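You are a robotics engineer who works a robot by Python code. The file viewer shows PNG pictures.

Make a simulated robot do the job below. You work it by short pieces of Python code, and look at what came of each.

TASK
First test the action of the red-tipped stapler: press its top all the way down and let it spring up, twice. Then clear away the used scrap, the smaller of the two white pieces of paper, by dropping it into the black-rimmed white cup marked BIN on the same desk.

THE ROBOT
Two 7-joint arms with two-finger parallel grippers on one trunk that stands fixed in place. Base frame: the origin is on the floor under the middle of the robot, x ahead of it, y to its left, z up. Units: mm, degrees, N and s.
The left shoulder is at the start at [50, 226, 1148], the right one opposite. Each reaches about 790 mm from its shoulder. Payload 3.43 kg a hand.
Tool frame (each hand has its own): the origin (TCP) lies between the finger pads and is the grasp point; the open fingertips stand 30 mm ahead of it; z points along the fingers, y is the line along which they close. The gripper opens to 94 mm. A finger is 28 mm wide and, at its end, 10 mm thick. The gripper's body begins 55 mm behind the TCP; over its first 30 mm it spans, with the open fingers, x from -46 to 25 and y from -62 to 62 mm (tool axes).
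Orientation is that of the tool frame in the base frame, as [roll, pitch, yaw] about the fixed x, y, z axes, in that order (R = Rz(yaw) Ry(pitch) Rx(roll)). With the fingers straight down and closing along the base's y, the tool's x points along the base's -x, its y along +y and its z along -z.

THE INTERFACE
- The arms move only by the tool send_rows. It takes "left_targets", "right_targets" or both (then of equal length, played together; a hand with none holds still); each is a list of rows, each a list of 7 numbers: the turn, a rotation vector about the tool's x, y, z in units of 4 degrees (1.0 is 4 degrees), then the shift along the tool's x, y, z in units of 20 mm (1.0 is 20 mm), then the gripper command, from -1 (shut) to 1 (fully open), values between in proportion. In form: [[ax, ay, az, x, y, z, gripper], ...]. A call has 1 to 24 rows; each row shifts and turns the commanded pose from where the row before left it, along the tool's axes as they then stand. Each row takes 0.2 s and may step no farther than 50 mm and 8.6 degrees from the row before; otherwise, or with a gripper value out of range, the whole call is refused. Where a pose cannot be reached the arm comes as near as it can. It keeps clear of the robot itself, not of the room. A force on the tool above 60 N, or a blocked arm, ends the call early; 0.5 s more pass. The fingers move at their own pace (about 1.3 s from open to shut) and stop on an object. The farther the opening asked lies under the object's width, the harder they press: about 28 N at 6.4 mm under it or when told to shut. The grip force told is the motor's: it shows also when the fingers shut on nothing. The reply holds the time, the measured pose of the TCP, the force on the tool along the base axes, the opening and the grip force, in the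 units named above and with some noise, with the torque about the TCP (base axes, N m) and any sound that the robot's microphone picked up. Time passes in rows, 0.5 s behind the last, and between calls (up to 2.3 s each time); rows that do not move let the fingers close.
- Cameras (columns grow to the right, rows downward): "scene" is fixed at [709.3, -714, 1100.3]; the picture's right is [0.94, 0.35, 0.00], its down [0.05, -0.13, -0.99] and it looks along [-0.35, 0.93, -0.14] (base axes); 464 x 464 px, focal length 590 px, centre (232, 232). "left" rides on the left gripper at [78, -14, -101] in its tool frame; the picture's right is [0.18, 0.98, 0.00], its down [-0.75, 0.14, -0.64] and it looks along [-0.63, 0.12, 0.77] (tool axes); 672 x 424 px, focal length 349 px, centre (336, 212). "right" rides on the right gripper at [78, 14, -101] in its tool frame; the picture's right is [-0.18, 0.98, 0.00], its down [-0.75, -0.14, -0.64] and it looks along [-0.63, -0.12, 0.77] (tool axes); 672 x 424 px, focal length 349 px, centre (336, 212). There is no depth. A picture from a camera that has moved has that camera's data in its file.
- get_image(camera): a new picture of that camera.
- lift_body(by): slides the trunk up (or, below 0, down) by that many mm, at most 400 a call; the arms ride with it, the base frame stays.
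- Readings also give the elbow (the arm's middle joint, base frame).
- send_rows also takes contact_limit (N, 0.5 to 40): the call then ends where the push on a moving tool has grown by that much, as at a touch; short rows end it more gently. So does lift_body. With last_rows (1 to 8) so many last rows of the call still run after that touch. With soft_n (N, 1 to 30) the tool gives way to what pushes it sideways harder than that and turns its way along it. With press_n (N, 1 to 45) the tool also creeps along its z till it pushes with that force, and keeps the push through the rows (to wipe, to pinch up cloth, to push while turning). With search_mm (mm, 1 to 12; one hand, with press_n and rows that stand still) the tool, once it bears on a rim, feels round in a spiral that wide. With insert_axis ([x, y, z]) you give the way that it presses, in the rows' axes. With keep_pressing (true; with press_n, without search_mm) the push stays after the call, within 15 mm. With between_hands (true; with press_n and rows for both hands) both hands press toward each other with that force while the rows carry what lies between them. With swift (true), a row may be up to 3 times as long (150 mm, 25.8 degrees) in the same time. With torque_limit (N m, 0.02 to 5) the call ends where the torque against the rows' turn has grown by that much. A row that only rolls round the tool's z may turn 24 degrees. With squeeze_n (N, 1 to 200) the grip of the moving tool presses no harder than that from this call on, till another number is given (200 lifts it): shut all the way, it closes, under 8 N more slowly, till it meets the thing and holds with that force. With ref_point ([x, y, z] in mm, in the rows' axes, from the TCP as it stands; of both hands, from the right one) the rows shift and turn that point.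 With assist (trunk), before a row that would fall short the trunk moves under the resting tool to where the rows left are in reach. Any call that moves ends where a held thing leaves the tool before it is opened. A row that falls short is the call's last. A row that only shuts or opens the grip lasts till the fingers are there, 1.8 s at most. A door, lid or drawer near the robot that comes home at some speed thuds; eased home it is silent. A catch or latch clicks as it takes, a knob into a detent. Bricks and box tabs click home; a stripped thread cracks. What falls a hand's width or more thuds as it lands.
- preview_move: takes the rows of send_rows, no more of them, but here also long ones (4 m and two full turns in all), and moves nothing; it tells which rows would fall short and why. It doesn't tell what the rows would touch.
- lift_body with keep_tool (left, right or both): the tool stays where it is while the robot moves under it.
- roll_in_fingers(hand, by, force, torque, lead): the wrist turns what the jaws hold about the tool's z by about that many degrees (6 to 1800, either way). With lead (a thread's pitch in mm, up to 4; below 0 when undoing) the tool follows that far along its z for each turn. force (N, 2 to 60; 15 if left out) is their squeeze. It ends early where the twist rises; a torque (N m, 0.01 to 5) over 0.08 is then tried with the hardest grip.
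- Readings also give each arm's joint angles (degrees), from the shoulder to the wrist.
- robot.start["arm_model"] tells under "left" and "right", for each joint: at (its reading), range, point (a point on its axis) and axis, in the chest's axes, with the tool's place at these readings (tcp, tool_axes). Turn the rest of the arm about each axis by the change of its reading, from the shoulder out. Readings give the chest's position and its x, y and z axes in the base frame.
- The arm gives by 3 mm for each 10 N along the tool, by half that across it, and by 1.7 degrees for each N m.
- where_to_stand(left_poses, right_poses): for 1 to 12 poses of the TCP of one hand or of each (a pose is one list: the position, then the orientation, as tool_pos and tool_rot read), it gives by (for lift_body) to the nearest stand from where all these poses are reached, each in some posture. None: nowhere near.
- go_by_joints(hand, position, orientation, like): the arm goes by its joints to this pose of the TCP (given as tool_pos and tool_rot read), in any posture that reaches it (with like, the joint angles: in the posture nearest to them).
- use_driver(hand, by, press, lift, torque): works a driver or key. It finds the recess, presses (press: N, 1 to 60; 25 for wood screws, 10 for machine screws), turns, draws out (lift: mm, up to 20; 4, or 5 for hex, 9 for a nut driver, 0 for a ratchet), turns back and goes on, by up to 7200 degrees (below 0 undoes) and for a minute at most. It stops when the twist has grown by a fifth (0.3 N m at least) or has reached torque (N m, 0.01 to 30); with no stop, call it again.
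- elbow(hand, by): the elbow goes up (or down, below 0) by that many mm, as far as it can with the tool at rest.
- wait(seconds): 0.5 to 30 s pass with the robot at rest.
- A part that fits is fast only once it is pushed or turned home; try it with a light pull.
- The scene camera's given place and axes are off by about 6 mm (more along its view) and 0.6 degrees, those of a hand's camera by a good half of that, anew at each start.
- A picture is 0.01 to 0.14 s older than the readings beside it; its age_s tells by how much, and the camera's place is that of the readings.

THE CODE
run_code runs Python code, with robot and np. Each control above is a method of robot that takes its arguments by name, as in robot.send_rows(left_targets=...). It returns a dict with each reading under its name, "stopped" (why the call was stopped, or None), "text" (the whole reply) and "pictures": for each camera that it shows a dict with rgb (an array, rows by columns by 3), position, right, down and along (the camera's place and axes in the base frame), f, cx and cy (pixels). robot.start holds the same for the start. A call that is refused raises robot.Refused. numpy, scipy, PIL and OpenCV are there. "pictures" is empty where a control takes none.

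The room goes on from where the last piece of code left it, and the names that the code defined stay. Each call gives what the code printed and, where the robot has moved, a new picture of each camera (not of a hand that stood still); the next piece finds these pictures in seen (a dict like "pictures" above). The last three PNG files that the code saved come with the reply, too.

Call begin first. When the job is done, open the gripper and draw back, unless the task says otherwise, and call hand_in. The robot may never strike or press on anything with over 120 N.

Request:
begin()

```text
The code runs in /workdir/runs/start0.
clock: 0.0
left_tool_pos: [345.0, 428.7, 1057.9]
left_tool_rot: [-179.9, -0.1, -179.8]
left_contact_force: [-0.1, -0.6, 0.3]
left_ft_torque: [-0.01, -0.02, -0.01]
left_width: 93.9
left_grasp_force: 0.1
left_joint angles: [2.7, 103.2, 7.5, 111.0, 106.0, -94.5, 22.4]
left_elbow: [65.4, 522.3, 1221.7]
right_tool_pos: [393.9, -314.1, 1094.9]
right_tool_rot: [-180.0, 0.0, 179.9]
right_contact_force: [-0.3, -0.6, 0.4]
right_ft_torque: [-0.02, 0.0, 0.0]
right_width: 93.7
right_grasp_force: 0.1
right_joint angles: [101.7, 66.2, -77.7, 108.9, -77.5, 110.0, -134.5]
right_elbow: [188.1, -495.7, 1180.0]
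trunk travel left (down, up): [-175.0, 92.0]
chest position: [-0.7, -0.5, 1146.6]
chest axes: [[1.0, 0.0, 0.0], [0.0, 1.0, 0.0], [0.0, 0.0, 1.0]]
at 0 s; pictures: scene, right, left
```

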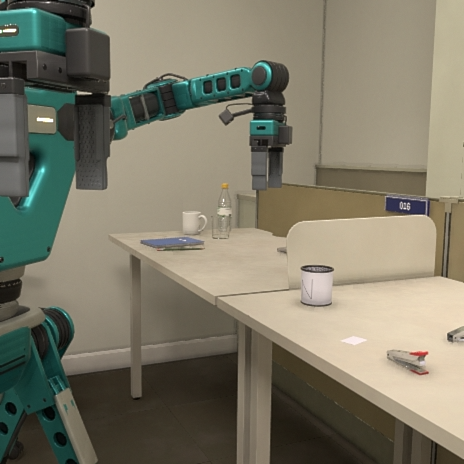

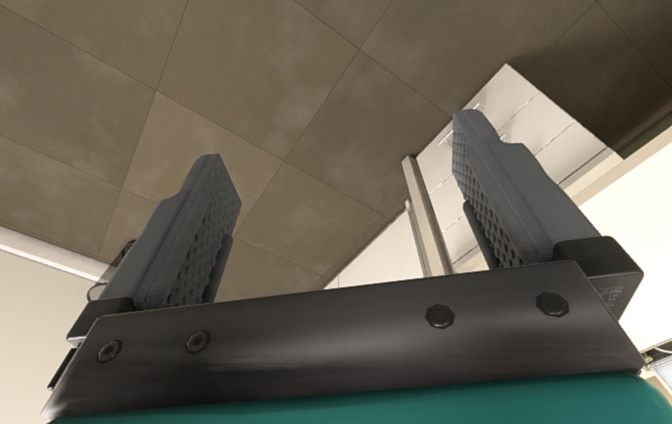

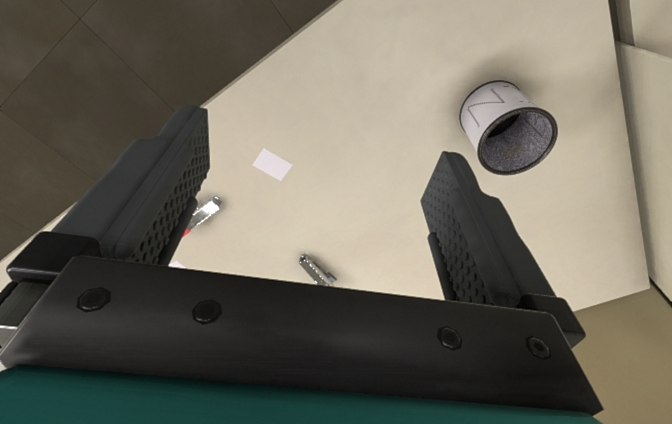

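```python
import numpy as np, cv2, json
from PIL import Image
from scipy.spatial.transform import Rotation as Rot
s=robot.start
print([k for k in s.keys()])
for c,p in s['pictures'].items():
    print(c,{k:(v if k!='rgb' else v.shape) for k,v in p.items()})
print(s['arm_model'])
def save(p,name,box=None,scale=2):
    a=p['rgb'] if isinstance(p,dict) else p
    im=Image.fromarray(np.asarray(a).astype(np.uint8))
    if box: im=im.crop(box)
    im=im.resize((int(im.width*scale),int(im.height*scale)),Image.LANCZOS)
    im.save(name)
save(s['pictures']['scene'],'a.png',(232,200,464,432),4)
save(s['pictures']['left'],'b.png',None,2)
```

```text
['stopped', 'text', 'clock', 'left_tool_pos', 'left_tool_rot', 'left_contact_force', 'left_ft_torque', 'left_width', 'left_grasp_force', 'left_joint angles', 'left_elbow', 'right_tool_pos', 'right_tool_rot', 'right_contact_force', 'right_ft_torque', 'right_width', 'right_grasp_force', 'right_joint angles', 'right_elbow', 'trunk travel left (down, up)', 'chest position', 'chest axes', 'pictures', 'arm_model']
scene {'position': array([ 709.3, -714. , 1100.3]), 'right': array([0.9352, 0.3542, 0.    ]), 'down': array([ 0.0492, -0.13  , -0.9903]), 'along': array([-0.3508,  0.9261, -0.139 ]), 'f': 589.7, 'cx': 232.0, 'cy': 232.0, 'age_s': 0.104, 'rgb': (464, 464, 3)}
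right {'position': array([ 317.6, -298.7, 1194.2]), 'right': array([ 1.851e-01,  9.828e-01, -3.000e-04]), 'down': array([ 0.7528, -0.1416,  0.6429]), 'along': array([ 0.6317, -0.1192, -0.766 ]), 'f': 349.1, 'cx': 336.0, 'cy': 212.0, 'age_s': 0.104, 'rgb': (424, 672, 3)}
left {'position': array([ 266.6,  412.3, 1160.6]), 'right': array([-1.870e-01,  9.823e-01,  5.000e-04]), 'down': array([0.7531, 0.1431, 0.6421]), 'along': array([ 0.6308,  0.1204, -0.7665]), 'f': 349.1, 'cx': 336.0, 'cy': 212.0, 'age_s': 0.108, 'rgb': (424, 672, 3)}
{'left': {'at': [2.65, 103.23, 7.54, 111.04, 106.05, -94.54, 22.41], 'range': [[-66.0, 170.0], [-23.0, 147.0], [-147.0, 147.0], [2.0, 144.0], [-164.0, 164.0], [-115.0, 115.0], [-172.0, 172.0]], 'point': [[50.0, 161.2, 0.0], [50.0, 225.6, 0.0], [49.0, 314.3, 20.8], [66.5, 520.8, 72.9], [160.1, 503.2, 85.9], [344.6, 427.7, 101.9], [344.6, 427.7, 46.9]], 'axis': [[0.0, -1.0, 0.0], [0.9989, 0.0, 0.0463], [0.0106, -0.9735, -0.2285], [0.1757, 0.2268, -0.958], [-0.9226, 0.3775, -0.0798], [-0.3787, -0.9255, 0.0], [-0.0006, 0.0002, 1.0]], 'slides': [False, False, False, False, False, False, False], 'tcp': [344.7, 427.7, -88.1], 'tool_axes': [[-1.0, -0.0027, -0.0006], [-0.0027, 1.0, -0.0002], [0.0006, -0.0002, -1.0]]}, 'right': {'at': [101.73, 66.21, -77.75, 108.87, -77.46, 109.98, -134.52], 'range': [[-66.0, 170.0], [-23.0, 147.0], [-147.0, 147.0], [2.0, 144.0], [-164.0, 164.0], [-115.0, 115.0], [-172.0, 172.0]], 'point': [[50.0, -161.2, 0.0], [50.0, -225.6, 0.0], [86.0, -309.0, 7.5], [186.6, -495.7, 32.7], [261.6, -447.5, 69.0], [393.5, -313.8, 137.4], [393.5, -313.8, 82.4]], 'axis': [[0.0, -1.0, 0.0], [0.2034, 0.0, -0.9791], [0.395, -0.915, 0.082], [-0.3888, -0.0856, 0.9173], [0.6598, 0.669, 0.3421], [-0.7121, 0.7021, 0.0004], [0.0001, 0.0007, -1.0]],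 'slides': [False, False, False, False, False, False, False], 'tcp': [393.5, -313.7, -52.6], 'tool_axes': [[-1.0, 0.0013, -0.0001], [0.0013, 1.0, 0.0007], [0.0001, 0.0007, -1.0]]}}
at 0 s; pictures: a.png, b.png
```

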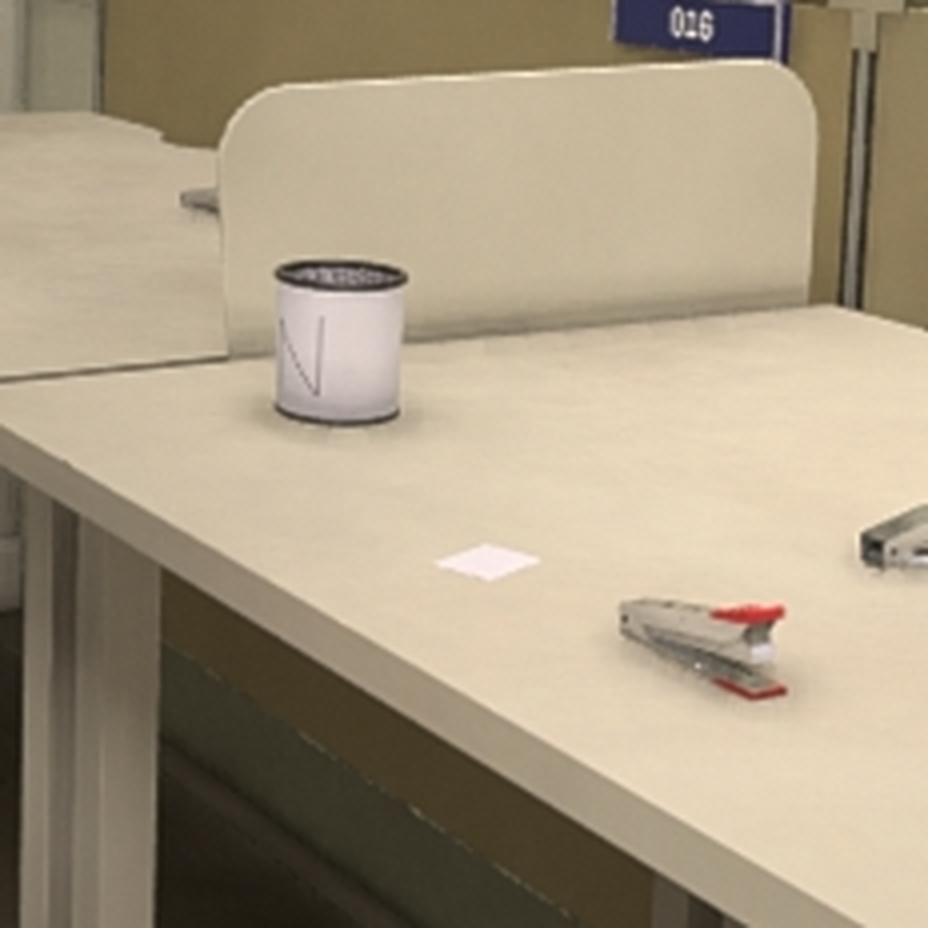

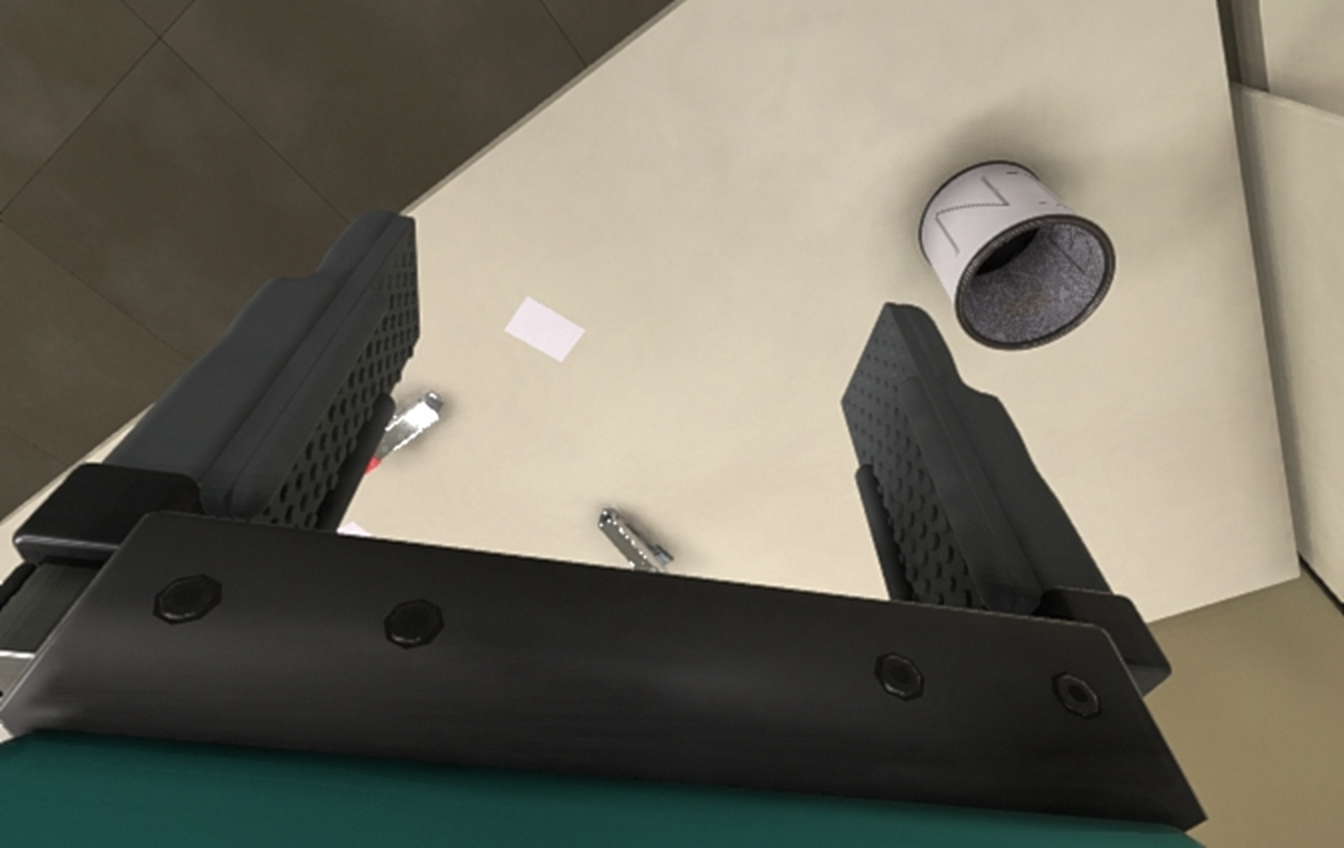

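```python
def ray(p,u,v):
    d=p['along']+p['right']*(u-p['cx'])/p['f']+p['down']*(v-p['cy'])/p['f']
    return np.array(p['position'],float),d/np.linalg.norm(d)
def tri(*obs):
    A=np.zeros((3,3));b=np.zeros(3);rs=[ray(*o) for o in obs]
    for o,d in rs:
        M=np.eye(3)-np.outer(d,d);A+=M;b+=M@o
    x=np.linalg.solve(A,b)
    return x.round(1),[round(float(np.linalg.norm(np.cross(x-o,d))),1) for o,d in rs]
def onz(p,u,v,z):
    o,d=ray(p,u,v);return (o+d*(z-o[2])/d[2]).round(1)
def proj(p,x):
    d=np.array(x,float)-p['position'];z=d@p['along']
    return np.array([p['cx']+p['f']*(d@p['right'])/z,p['cy']+p['f']*(d@p['down'])/z]).round(1)
S=s['pictures']['scene'];L=s['pictures']['left']
print('paper',tri((S,354,340.5),(L,272.5,164)))
print('cup rim',tri((S,317.5,268.5),(L,517.5,141)))
print('stapler rear',tri((S,389,351),(L,216,199)))
print('stapler2 rear',tri((S,450,333.5),(L,303,257)))
z=tri((S,354,340.5),(L,272.5,164))[0][2]
for n,uv in dict(c1=(263.5,148),c2=(292.5,165),c3=(281,181),c4=(252,165),paper2=(176,262),edge1=(340,0),edge2=(205,105),edge3=(0,260),div=(615,40),div2=(650,288)).items(): print(n,onz(L,*uv,z))
print('red base',onz(S,421,374,z))
```

```text
paper (array([543. , 374.3, 741.3]), [1.0, 1.0])
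cup rim (array([412. , 641.6, 819.8]), [0.8, 0.8])
stapler rear (array([613.6, 298. , 753.5]), [2.8, 2.8])
stapler2 rear (array([712.1, 440. , 754. ]), [1.5, 1.5])
c1 [518.6 360.2 741.3]
c2 [538.3 401.8 741.3]
c3 [568.7 388.3 741.3]
c4 [548.9 345.8 741.3]
paper2 [778.9 220.1 741.3]
edge1 [328.7 428.5 741.3]
edge2 [471.2 285.2 741.3]
edge3 [831.5 -85.3 741.3]
div [309.3 735.7 741.3]
div2 [ 686.1 1105.3  741.3]
red base [672.  245.  741.3]
at 0 s; pictures: none, as the robot has not moved
```

```python
state={'r':s}
def Rm(rpy): return Rot.from_euler('xyz',rpy,degrees=True)
def pose(h='left'):
    r=state['r'];return np.array(r[h+'_tool_pos'],float),Rm(r[h+'_tool_rot'])
grip={'left':1.0,'right':1.0}
def rows_to(pos,R=None,h='left',step=30,astep=6,g=None,p0=None,R0=None,n=None):
    if p0 is None: p0,R0=pose(h)
    if R is None: R=R0
    if not isinstance(R,Rot): R=Rm(R)
    pos=np.array(pos,float)
    rv=(R0.inv()*R).as_rotvec()
    if n is None: n=int(max(1,np.ceil(np.linalg.norm(pos-p0)/step),np.ceil(np.degrees(np.linalg.norm(rv))/astep)))
    rows=[];Rc=R0
    if g is None: g=grip[h]
    for i in range(n):
        d=Rc.inv().apply((pos-p0)/n)
        rows.append([*(np.degrees(rv)/n/4),*(d/20),g])
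        Rc=Rc*Rot.from_rotvec(rv/n)
    return [[float(x) for x in r] for r in rows]
def show(r,h='left'):
    print('t',r['clock'],'stop',r['stopped'],'pos',r[h+'_tool_pos'],'rot',r[h+'_tool_rot'],'F',r[h+'_contact_force'],'T',r[h+'_ft_torque'],'w',r[h+'_width'],'gf',r[h+'_grasp_force'])
    for ln in r['text'].split('\n'):
        if not any(ln.startswith(k) for k in ('left_','right_','clock','chest','trunk')): print('   |',ln)
def send(rows,h='left',quiet=False,**kw):
    r=robot.send_rows(**{h+'_targets':rows},**kw);state['r']=r;grip[h]=rows[-1][6]
    if not quiet: show(r,h)
    return r
def move(pos,R=None,h='left',step=30,astep=6,g=None,n=None,**kw):
    rows=rows_to(pos,R,h,step,astep,g,n=n)
    while rows:
        r=send(rows[:24],h,**kw);rows=rows[24:]
        if r['stopped']: break
    return r
def down(yaw): return Rm([180,0,180+yaw])
rows=rows_to([600,270,970],down(0))
print(robot.preview_move(left_targets=rows)['text'])
r=move([600,270,970],down(0))
print(r['text'])
```

```text
left hand would fall short: row 10, 11 (row 10: joint 1, 2 at its end (1 is at the shoulder); short by 10.0 mm and 0.0 degrees; another posture of the arm reaches the last pose; with assist the robot looks for a place from which the rows are in reach)
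t 2.5 stop None pos [567.8, 287.0, 982.5] rot [-179.9, -0.1, -179.8] F [0.5, -0.5, -0.5] T [0.01, -0.01, -0.02] w 93.9 gf 0.0
   | left hand out of reach, approached as far as the arm can: row 10 (row 10: joint 1, 2 at its end (1 is at the shoulder); short by 9.0 mm and 0.0 degrees)
   | left joints allow a turn about the tool's z of: [190.0, -150.0]
clock: 2.5
left_tool_pos: [567.8, 287.0, 982.5]
left_tool_rot: [-179.9, -0.1, -179.8]
left_contact_force: [0.5, -0.5, -0.5]
left_ft_torque: [0.01, -0.01, -0.02]
left_width: 93.9
left_grasp_force: 0.0
left_joint angles: [-66.5, 147.0, 48.8, 66.3, 120.2, -74.5, 22.0]
left_elbow: [296.7, 379.3, 1242.6]
left hand out of reach, approached as far as the arm can: row 10 (row 10: joint 1, 2 at its end (1 is at the shoulder); short by 9.0 mm and 0.0 degrees)
right_tool_pos: [393.7, -314.2, 1094.9]
right_tool_rot: [-180.0, 0.0, 179.9]
right_contact_force: [0.0, 0.0, 1.1]
right_ft_torque: [-0.02, 0.01, -0.05]
right_width: 93.7
right_grasp_force: 0.1
right_joint angles: [101.6, 66.3, -77.8, 109.0, -77.6, 109.8, -134.5]
right_elbow: [186.0, -496.4, 1181.8]
left joints allow a turn about the tool's z of: [190.0, -150.0]
trunk travel left (down, up): [-175.0, 92.0]
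chest position: [0.2, -0.6, 1148.7]
chest axes: [[1.0, 0.0, 0.0003], [0.0, 1.0, 0.0001], [-0.0003, -0.0001, 1.0]]
at 2 s; pictures: scene, left
```

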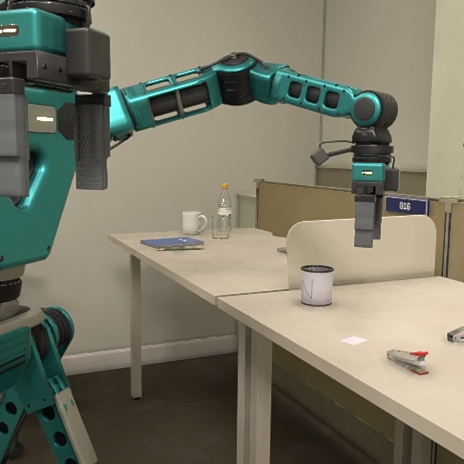

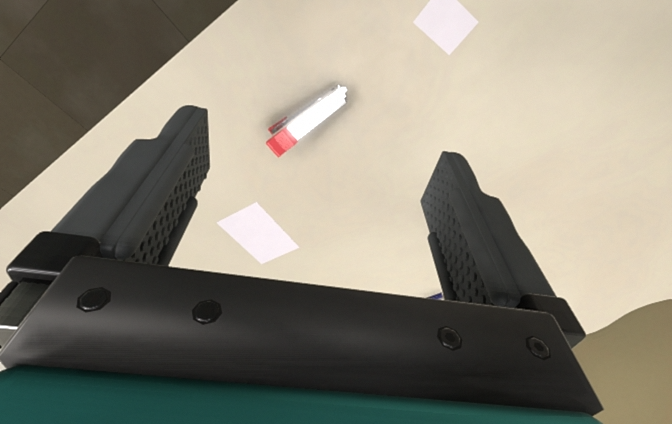

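```python
L1=seen['left']
save(L1,'a.png',(200,0,500,280),4)
z=741
P2=[onz(L1,*uv,z) for uv in [(257,202),(299.5,247.5),(263,264),(217,223)]]
print(P2,[np.linalg.norm(P2[i]-P2[i-1]).round(1) for i in range(4)])
P1=[onz(L1,*uv,z) for uv in [(479,22),(449,55),(413.5,22)]]
print(P1,[np.linalg.norm(P1[i]-P1[i-1]).round(1) for i in range(1,3)])
print('paper corner tri',tri((L1,479,22),(L,292.5,165)),tri((L1,449,55),(L,281,181)),tri((L1,413.5,22),(L,252,165)))
print('red tip',tri((L1,279,147),(S,422,353)))
AM=s['arm_model']
def fk(q,h='left',chest=None,full=False):
    m=AM[h];R=np.eye(3);t=np.zeros(3);pts=[]
    for i in range(7):
        a=np.array(m['axis'][i]);a=a/np.linalg.norm(a);p=np.array(m['point'][i])
        pts.append(R@p+t)
        Ri=Rot.from_rotvec(a*np.radians(q[i]-m['at'][i])).as_matrix()
        t=R@(p-Ri@p)+t;R=R@Ri
    if chest is None: chest=np.array(state['r']['chest position'])
    pos=R@np.array(m['tcp'])+t+chest
    Rt=R@np.array(m['tool_axes']).T
    if full: return pos,Rt,np.array(pts)+chest
    return pos,Rt
pp,RR=fk(r['left_joint angles']);print(pp,Rot.from_matrix(RR).as_euler('xyz',degrees=True))
```

```text
[array([773.5, 224.9, 741. ]), array([844.2, 286.8, 741. ]), array([888.3, 238.5, 741. ]), array([818.7, 174.8, 741. ])] [np.float64(67.5), np.float64(94.0), np.float64(65.4), np.float64(94.3)]
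[array([533.9, 408.2, 741. ]), array([564.8, 393. , 741. ]), array([544.6, 351.6, 741. ])] [np.float64(34.4), np.float64(46.1)]
paper corner tri (array([531.8, 402.8, 752.5]), [1.0, 1.0]) (array([562.3, 389.2, 750.7]), [0.4, 0.4]) (array([542.2, 348.2, 752.3]), [0.9, 0.9])
red tip (array([671.4, 248.3, 775.1]), [0.6, 0.6])
[567.9620777  287.33491748 982.08406641] [-1.79977939e+02 -1.26904551e-01 -1.79852456e+02]
at 2 s; pictures: a.png
```

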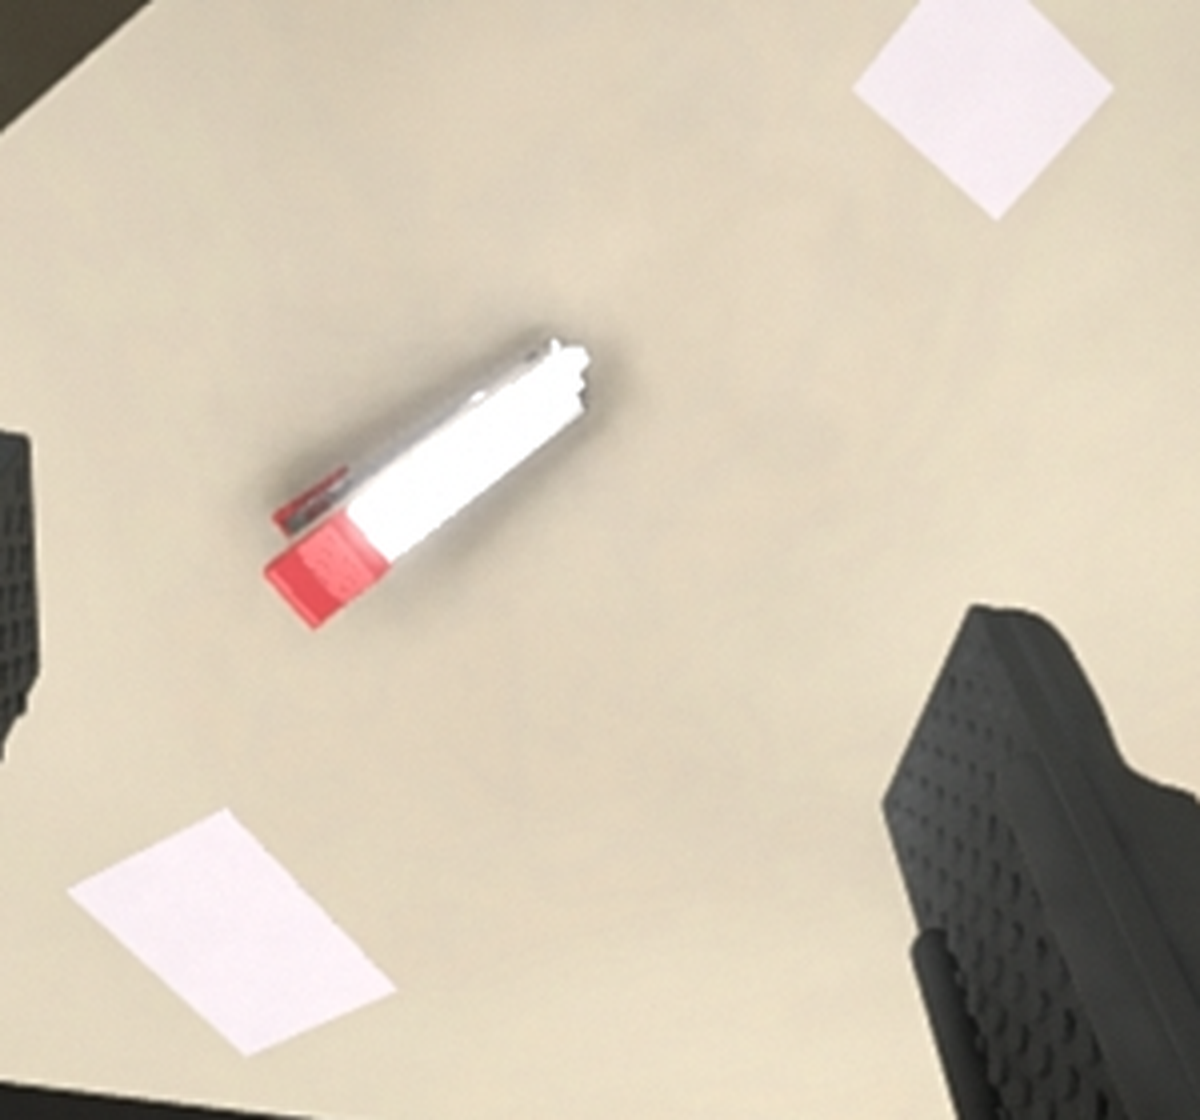

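```python
from scipy.optimize import least_squares
rng=np.random.default_rng(0)
def ik(pos,R,chest,h='left',q0=None,w=0.02):
    lim=np.array(AM[h]['range']);mid=lim.mean(1);half=(lim[:,1]-lim[:,0])/2
    Rt=R.as_matrix()
    def f(q):
        p,Rr=fk(q,h,chest)
        return np.r_[p-pos,200*Rot.from_matrix(Rr.T@Rt).as_rotvec(),w*100*((q-mid)/half)**3]
    if q0 is None: q0=rng.uniform(lim[:,0],lim[:,1])
    o=least_squares(f,np.clip(q0,lim[:,0]+.01,lim[:,1]-.01),bounds=(lim[:,0],lim[:,1]),max_nfev=80)
    return o.x,np.linalg.norm(o.fun[:6]),np.minimum(o.x-lim[:,0],lim[:,1]-o.x).min()
def tilted(yaw,t):
    # fingers lean toward heading yaw by t degrees
    return Rot.from_euler('z',yaw,degrees=True)*Rot.from_euler('y',-t,degrees=True)*down(0)
print(tilted(-41,15).apply([0,0,1]))
ch=np.array([0,0,1148-150.])
for name,pos,R in [('st',[662,255,800],tilted(-41,15)),('paper',[541,374,775],down(-25)),('cup',[412,641,880],down(50))]:
    sols=[]
    for k in range(14):
        q,e,m=ik(np.array(pos,float),R,ch)
        if e<1.5 and not any(np.abs(q-x).max()<10 for x in sols):
            sols.append(q);print(name,q.round(0),round(e,1),round(m),fk(q,'left',ch,True)[2][3].round(0))
def P(pos,R): return [*map(float,pos),*map(float,R.as_euler('xyz',degrees=True))]
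print(robot.where_to_stand(left_poses=[P([662,255,800],tilted(-41,15)),P([655,260,860],tilted(-41,15)),P([541,374,775],down(-25)),P([412,641,880],down(50))])['text'])
```

```text
[ 0.19533321 -0.16980057 -0.96592583]
st [ 89.  25. -90.  38. -83.  75. 151.] 0.0 21 [334. 335. 991.]
st [ 87. -12.  86.  38. -72. -84. -67.] 0.0 11 [351. 179. 985.]
st [ 84.  24. -76.  38.  84. -80. -29.] 0.0 35 [334. 333. 973.]
paper [102. -14. 117.  70.  70.  72. 105.] 0.0 9 [ 345.  171. 1049.]
paper [ 87.  51. -91.  70.  89. -86.  -6.] 0.0 29 [257. 449. 985.]
paper [ 104.   48. -121.   70.  -74.   74.  172.] 0.1 0 [ 263.  439. 1039.]
paper [-63. 143.  28.  70. -49.  61. 164.] 0.0 3 [ 279.  401. 1096.]
paper [  71.   49.  -63.   70. -106.   97.  172.] 0.1 0 [256. 441. 935.]
cup [-42. 116.  21.  52. 120. -84.  24.] 0.0 24 [ 156.  496. 1089.]
cup [ -52.  147.  -45.   52. -160.  -73.   -8.] 0.0 0 [ 253.  403. 1140.]
cup [-52. 147. -46.  51.  20.  73. 172.] 0.9 0 [ 253.  403. 1139.]
cup [ 103.   23.   93.   52. -105.  -91.  -24.] 0.0 24 [ 315.  363. 1060.]
cup [ 102.   74.  -92.   52.   86. -100.   27.] 0.0 15 [ 152.  512. 1020.]
cup [105.  23.  96.  52.  72.  89. 156.] 0.0 16 [ 313.  363. 1066.]
cup [ 105.   74.  -96.   52.  -92.   99. -152.] 0.0 16 [ 151.  512. 1023.]
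by: None
at 2 s; pictures: scene
```

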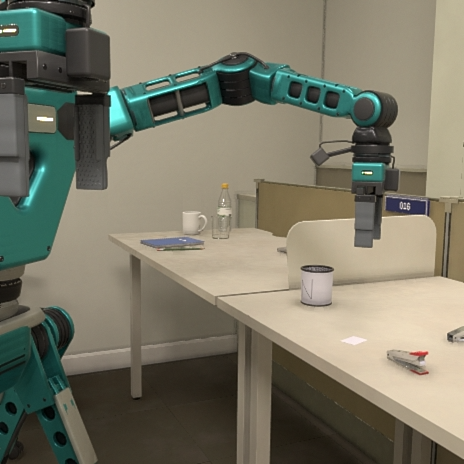

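```python
for nm,pp in [('st15',P([662,255,800],tilted(-41,15))),('st15hi',P([655,260,860],tilted(-41,15))),('st20',P([662,255,800],tilted(-41,20))),('st25',P([662,255,800],tilted(-41,25))),('st0_15',P([662,255,800],tilted(0,15))),('paper',P([541,374,775],down(-25))),('cup',P([412,641,880],down(50)))]:
    print(nm,robot.where_to_stand(left_poses=[pp])['text'])
ch=np.array(state['r']['chest position'])
q0=np.array(state['r']['left_joint angles'])
tp=np.array([520,330,1030.])
q1,e,m=ik(tp,down(-20),ch,q0=np.array([90,45,-90,66,88,-86,0.]));print(q1.round(0),e,m)
for a in np.linspace(0,1,11):
    p,R,pts=fk(q0+(q1-q0)*a,full=True);print(round(a,1),p.round(0),R[:,2].round(2),pts[3].round(0))
```

```text
st15 by: None
st15hi by: None
st20 by: None
st25 by: -100.0
st0_15 by: -100.0
paper by: -100.0
cup by: 0.0
[105.  51. -99.  79.  99. -94.   8.] 0.011352179447525066 21.283601338779306
0.0 [568. 287. 982.] [-0. -0. -1.] [ 297.  378. 1242.]
0.1 [ 544.  428. 1060.] [ 0.08  0.14 -0.99] [ 237.  422. 1287.]
0.2 [ 480.  541. 1103.] [ 0.11  0.18 -0.98] [ 168.  461. 1300.]
0.3 [ 407.  613. 1097.] [ 0.11  0.14 -0.98] [ 107.  492. 1283.]
0.4 [ 355.  640. 1052.] [ 0.11  0.02 -0.99] [  67.  514. 1243.]
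0.5 [342. 624. 991.] [ 0.1  -0.14 -0.99] [  55.  526. 1191.]
0.6 [365. 575. 943.] [ 0.08 -0.27 -0.96] [  72.  529. 1145.]
0.7 [409. 506. 922.] [ 0.03 -0.35 -0.94] [ 113.  521. 1116.]
0.8 [456. 434. 934.] [-0.03 -0.34 -0.94] [ 166.  504. 1115.]
0.9 [494. 372. 972.] [-0.05 -0.21 -0.98] [ 217.  480. 1143.]
1.0 [ 520.  330. 1030.] [ 0. -0. -1.] [ 251.  449. 1198.]
at 2 s; pictures: scene
```

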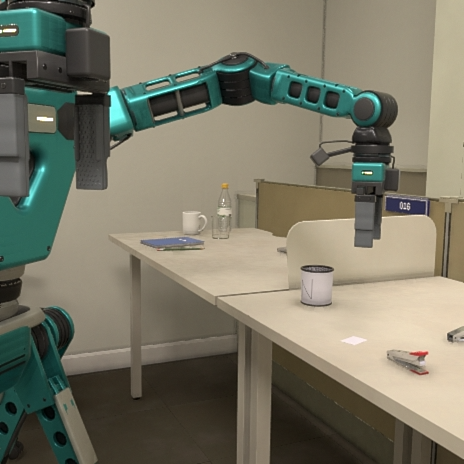

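```python
def gbj(pos,R,like,h='left'):
    r=robot.go_by_joints(hand=h,position=[float(x) for x in pos],orientation=[float(x) for x in R.as_euler('xyz',degrees=True)],like=[float(x) for x in like]);state['r']=r;show(r,h);print(r[h+'_joint angles'],r[h+'_elbow']);return r
try:
    r=gbj(tp,down(-20),q1)
except robot.Refused as e: print('refused',e)
```

```text
t 8.4 stop None pos [520.0, 330.5, 1029.7] rot [-179.8, 0.0, 160.2] F [0.2, 0.5, -0.3] T [0.01, 0.0, -0.03] w 93.9 gf 0.0
[-59.7, 133.0, 60.3, 77.2, 111.2, -88.3, 4.7] [244.2, 435.3, 1221.8]
at 8 s; pictures: scene, left
```

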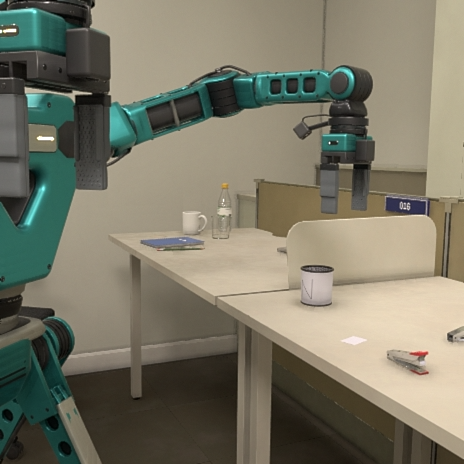

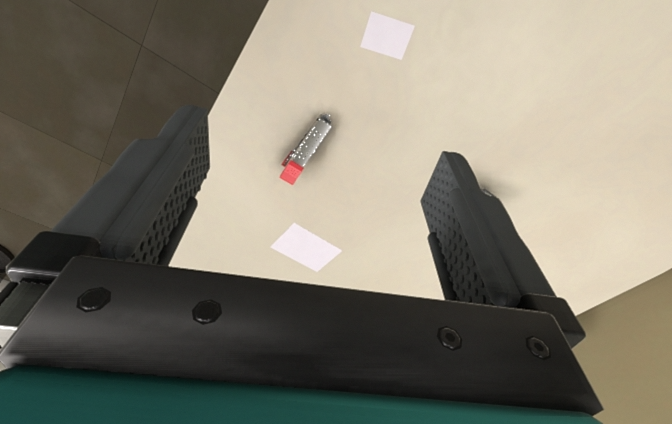

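```python
L2=seen['left']
print(state['r']['chest position'],state['r']['trunk travel left (down, up)'])
ch=np.array(state['r']['chest position'])
q0=np.array(state['r']['left_joint angles'])
def pathcheck(q0,q1):
    ps=np.array([fk(q0+(q1-q0)*a)[0] for a in np.linspace(0,1,21)])
    a,b=ps[0],ps[-1];t=np.clip((ps-a)@(b-a)/((b-a)@(b-a)+1e-9),0,1)
    dev=np.linalg.norm(ps-(a+t[:,None]*(b-a)),axis=1).max()
    return round(dev),round(min(a[2],b[2])-ps[:,2].min()),ps
for tp in [(400,520,1030),(380,560,1000),(400,560,980),(420,500,980),(350,600,1000),(440,540,1000),(440,460,970)]:
    tp=np.array(tp,float)
    q1,e,m=ik(tp,down(0),ch,q0=np.array([90,65,-90,66,88,-86,0.]))
    print(tp,q1.round(0),round(e,1),round(m),pathcheck(q0,q1)[:2])
```

```text
[0.7, -0.5, 1118.6] [-175.0, 92.0]
[ 400.  520. 1030.] [ 107.   81.  -91.   85.   91. -106.    4.] 0.0 9 (131, 29)
[ 380.  560. 1000.] [  93.   85.  -80.   83.   89. -103.   -3.] 0.0 12 (122, 8)
[400. 560. 980.] [ 93.  82. -84.  79.  89. -99.  -3.] 0.0 16 (136, 11)
[420. 500. 980.] [ 97.  79. -89.  86.  91. -98.   8.] 0.0 17 (156, 18)
[ 350.  600. 1000.] [  67.   90.  -53.   80.   87. -103.  -10.] 0.0 12 (119, 0)
[ 440.  540. 1000.] [ 103.   74.  -94.   73.   91. -100.   -2.] 0.0 15 (156, 39)
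[440. 460. 970.] [ 97.  74. -92.  88.  92. -96.  14.] 0.0 19 (183, 24)
at 8 s; pictures: none, as the robot has not moved
```

```python
tp=np.array([400,560,1000.])
q1,e,m=ik(tp,down(0),ch,q0=np.array([90,80,-85,80,88,-100,0.]));print(q1.round(0),pathcheck(q0,q1)[:2])
try:
    r=gbj(tp,down(0),q1)
except robot.Refused as e: print('refused',e)
print(state['r']['chest position'],state['r']['trunk travel left (down, up)'])
```

```text
[  99.   82.  -87.   78.   89. -102.   -3.] (129, 18)
t 14.2 stop None pos [400.7, 558.8, 1001.9] rot [-179.9, 0.2, -179.9] F [0.4, -0.2, 1.6] T [0.0, 0.07, 0.03] w 93.9 gf 0.1
[78.1, 81.3, -64.6, 78.8, 85.6, -102.7, -3.4] [110.9, 521.2, 1127.3]
[0.1, -0.1, 1133.9] [-160.0, 106.0]
at 14 s; pictures: scene, left
```

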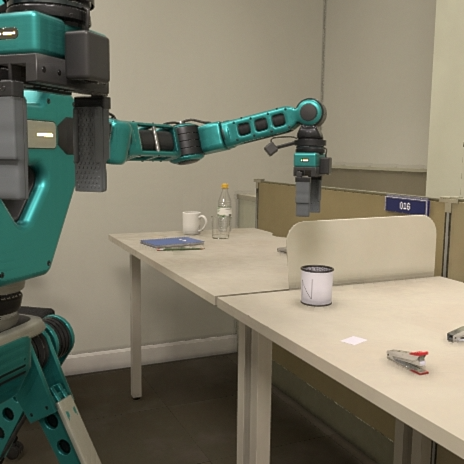

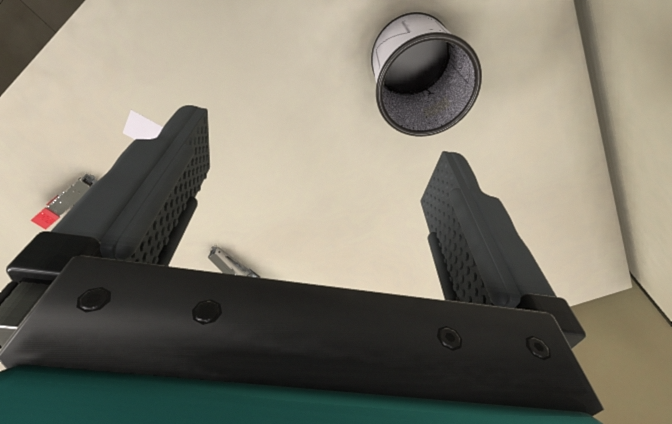

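```python
L3=seen['left']
r=move([320,620,980],tilted(10,5))
L4=robot.get_image(camera='left')['pictures']['left']
save(L4,'a.png',(200,0,520,260),3)
print(r['left_joint angles'])
r=move([480,380,1030],down(-20))
print(r['left_joint angles'])
r=robot.lift_body(by=-110);state['r']=r;show(r);print(r['left_joint angles'],r['chest position'],r['right_tool_pos'])
```

```text
t 15.5 stop None pos [321.6, 621.5, 977.6] rot [179.6, 4.9, -170.2] F [-0.4, -0.1, 0.3] T [0.02, 0.03, 0.0] w 93.9 gf 0.1
   | left joints allow a turn about the tool's z of: [160.0, -170.0]
[69.0, 99.1, -68.2, 84.6, 93.2, -86.4, -4.0]
t 17.9 stop None pos [476.8, 380.9, 1031.8] rot [-179.7, 0.0, 160.1] F [0.1, 1.0, 0.2] T [-0.03, 0.0, -0.01] w 93.9 gf 0.0
   | left joints allow a turn about the tool's z of: [170.0, -160.0]
[81.7, 60.2, -63.5, 86.9, 84.9, -108.9, 5.1]
t 19.8 stop None pos [476.3, 380.8, 923.4] rot [-179.7, 0.1, 160.2] F [0.4, -1.1, 0.2] T [0.02, 0.01, -0.02] w 93.9 gf 0.0
[81.9, 60.4, -63.6, 87.0, 85.1, -108.9, 5.1] [-0.2, -0.9, 1033.0] [394.2, -313.4, 985.6]
at 20 s; pictures: scene, right, left, a.png
```

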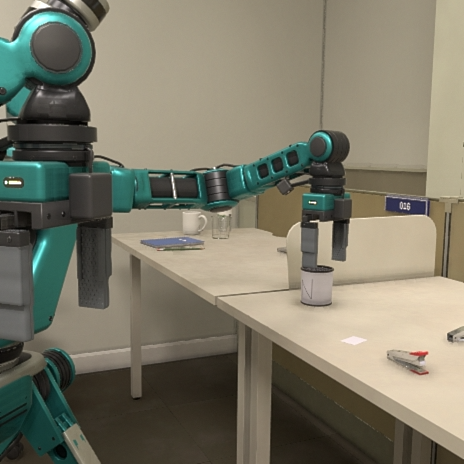

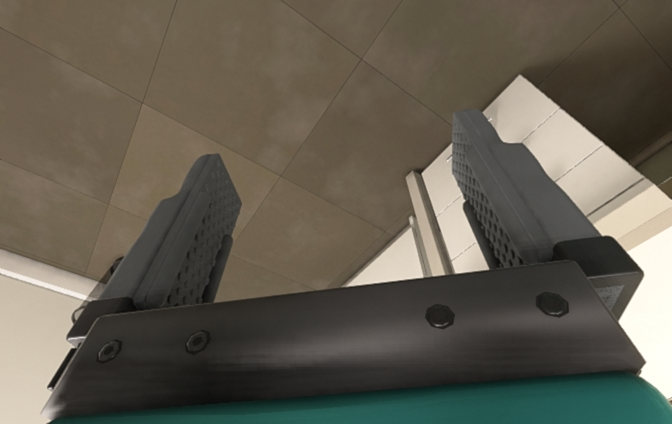

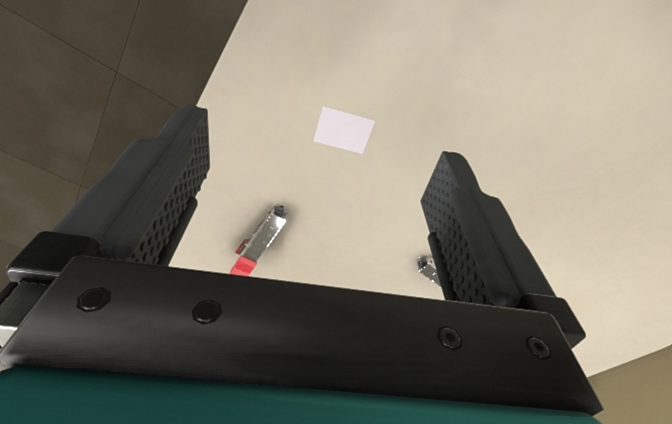

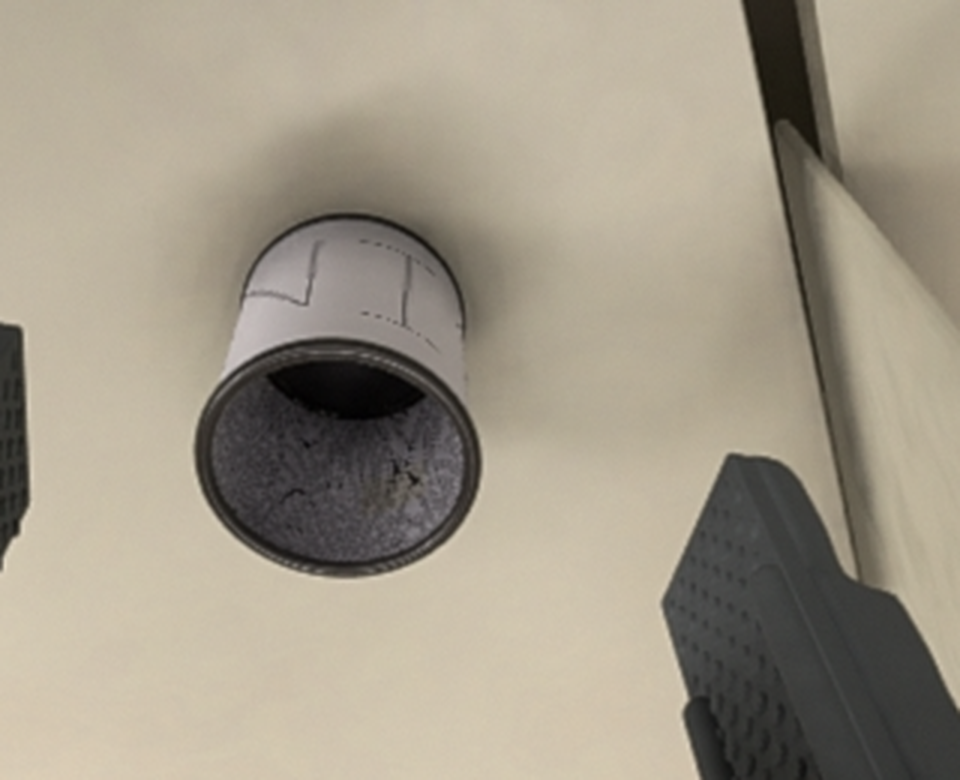

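```python
L5=seen['left']
Rst=tilted(-41,20)
for tp,R in [([620,290,860],tilted(-41,5))]:
    print(robot.preview_move(left_targets=rows_to(tp,R))['text'])
r=move([615,295,870],tilted(-41,5))
print(r['left_joint angles'],r['chest position'])
L6=robot.get_image(camera='left')['pictures']['left']
save(L6,'a.png',(200,40,460,300),4)
```

```text
every row is in reach
t 21.4 stop None pos [615.4, 294.7, 868.0] rot [180.0, 4.7, 139.1] F [0.2, -0.2, 0.0] T [-0.02, 0.03, -0.01] w 93.9 gf 0.1
   | left joints allow a turn about the tool's z of: [140.0, -200.0]
[83.2, 31.0, -67.4, 49.6, 75.0, -96.2, -24.8] [-0.4, -0.7, 1033.0]
at 21 s; pictures: scene, left, a.png
```

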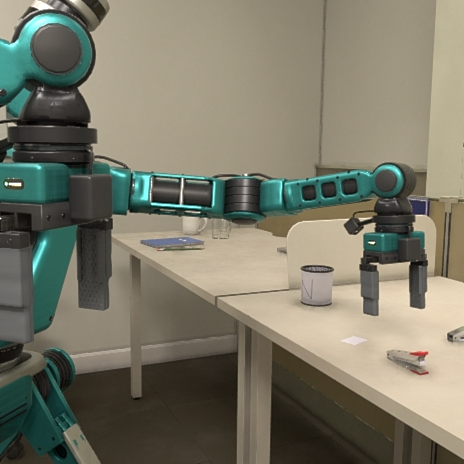

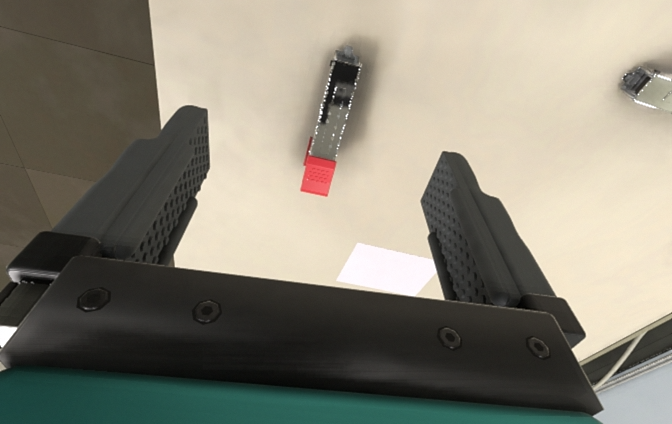

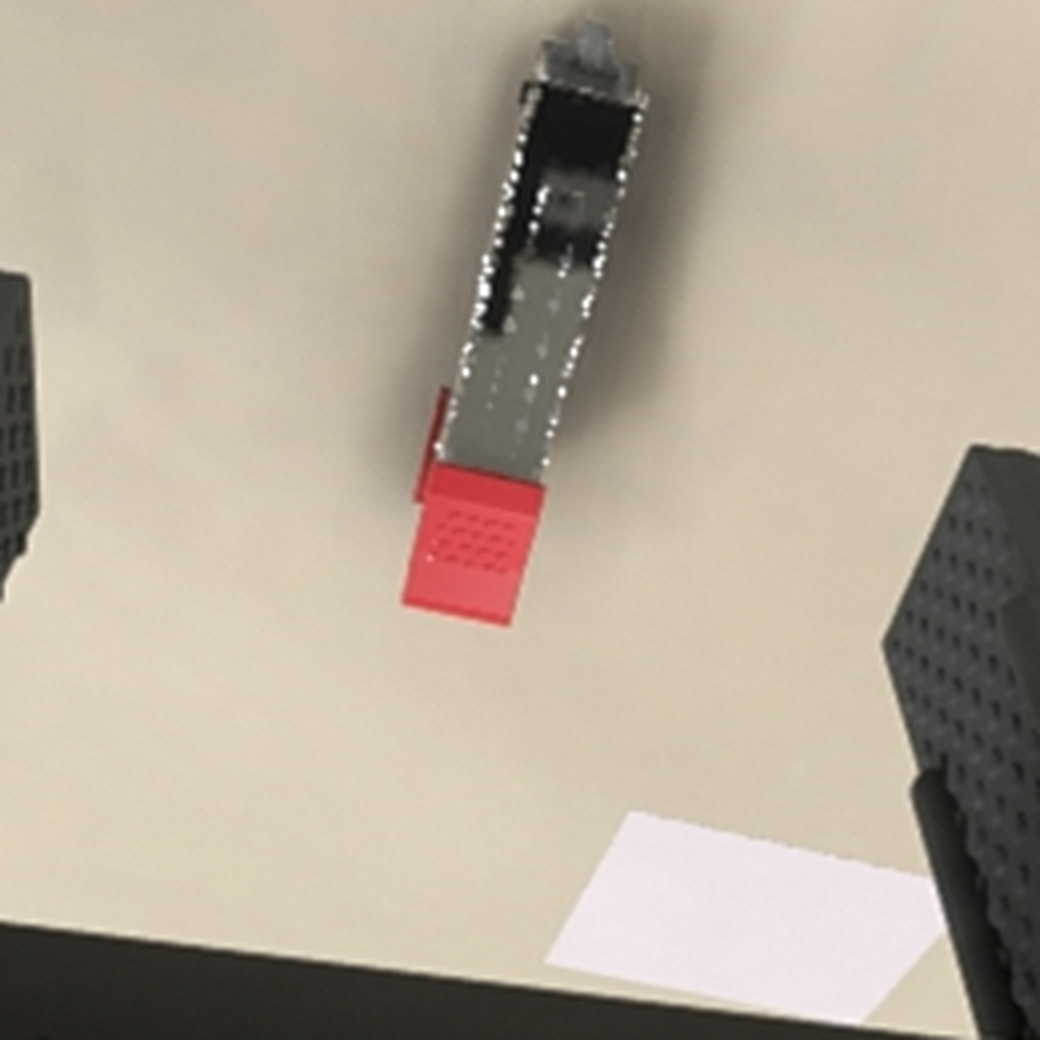

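```python
def pic(c='left'): return robot.get_image(camera=c)['pictures'][c]
r=move([600,235,850],tilted(-10,0));L7=pic();print(r['left_joint angles'])
save(L7,'a.png',(200,20,520,300),3.5)
r=move([655,320,850],tilted(-70,5));L8=pic();print(r['left_joint angles'])
save(L8,'b.png',(160,20,480,300),3.5)
```

```text
t 23.0 stop None pos [598.7, 233.8, 850.2] rot [-179.9, 0.1, 169.7] F [-0.3, -0.1, -0.4] T [0.0, 0.01, -0.01] w 93.9 gf 0.1
   | left joints allow a turn about the tool's z of: [180.0, -160.0]
[83.0, 26.7, -71.3, 54.8, 75.9, -98.8, 15.7]
t 25.6 stop None pos [647.2, 313.2, 850.3] rot [179.9, 4.6, 116.1] F [-0.4, 0.0, 0.6] T [-0.01, 0.02, -0.04] w 93.9 gf 0.1
   | left hand out of reach, approached as far as the arm can: row 10 (row 10: joint 4 at its end (1 is at the shoulder); short by 9.0 mm and 5.0 degrees)
   | left joints allow a turn about the tool's z of: [100.0, -240.0]
[90.1, 11.7, -69.7, 4.5, 74.1, -90.2, -71.3]
at 26 s; pictures: scene, left, a.png, b.png
```

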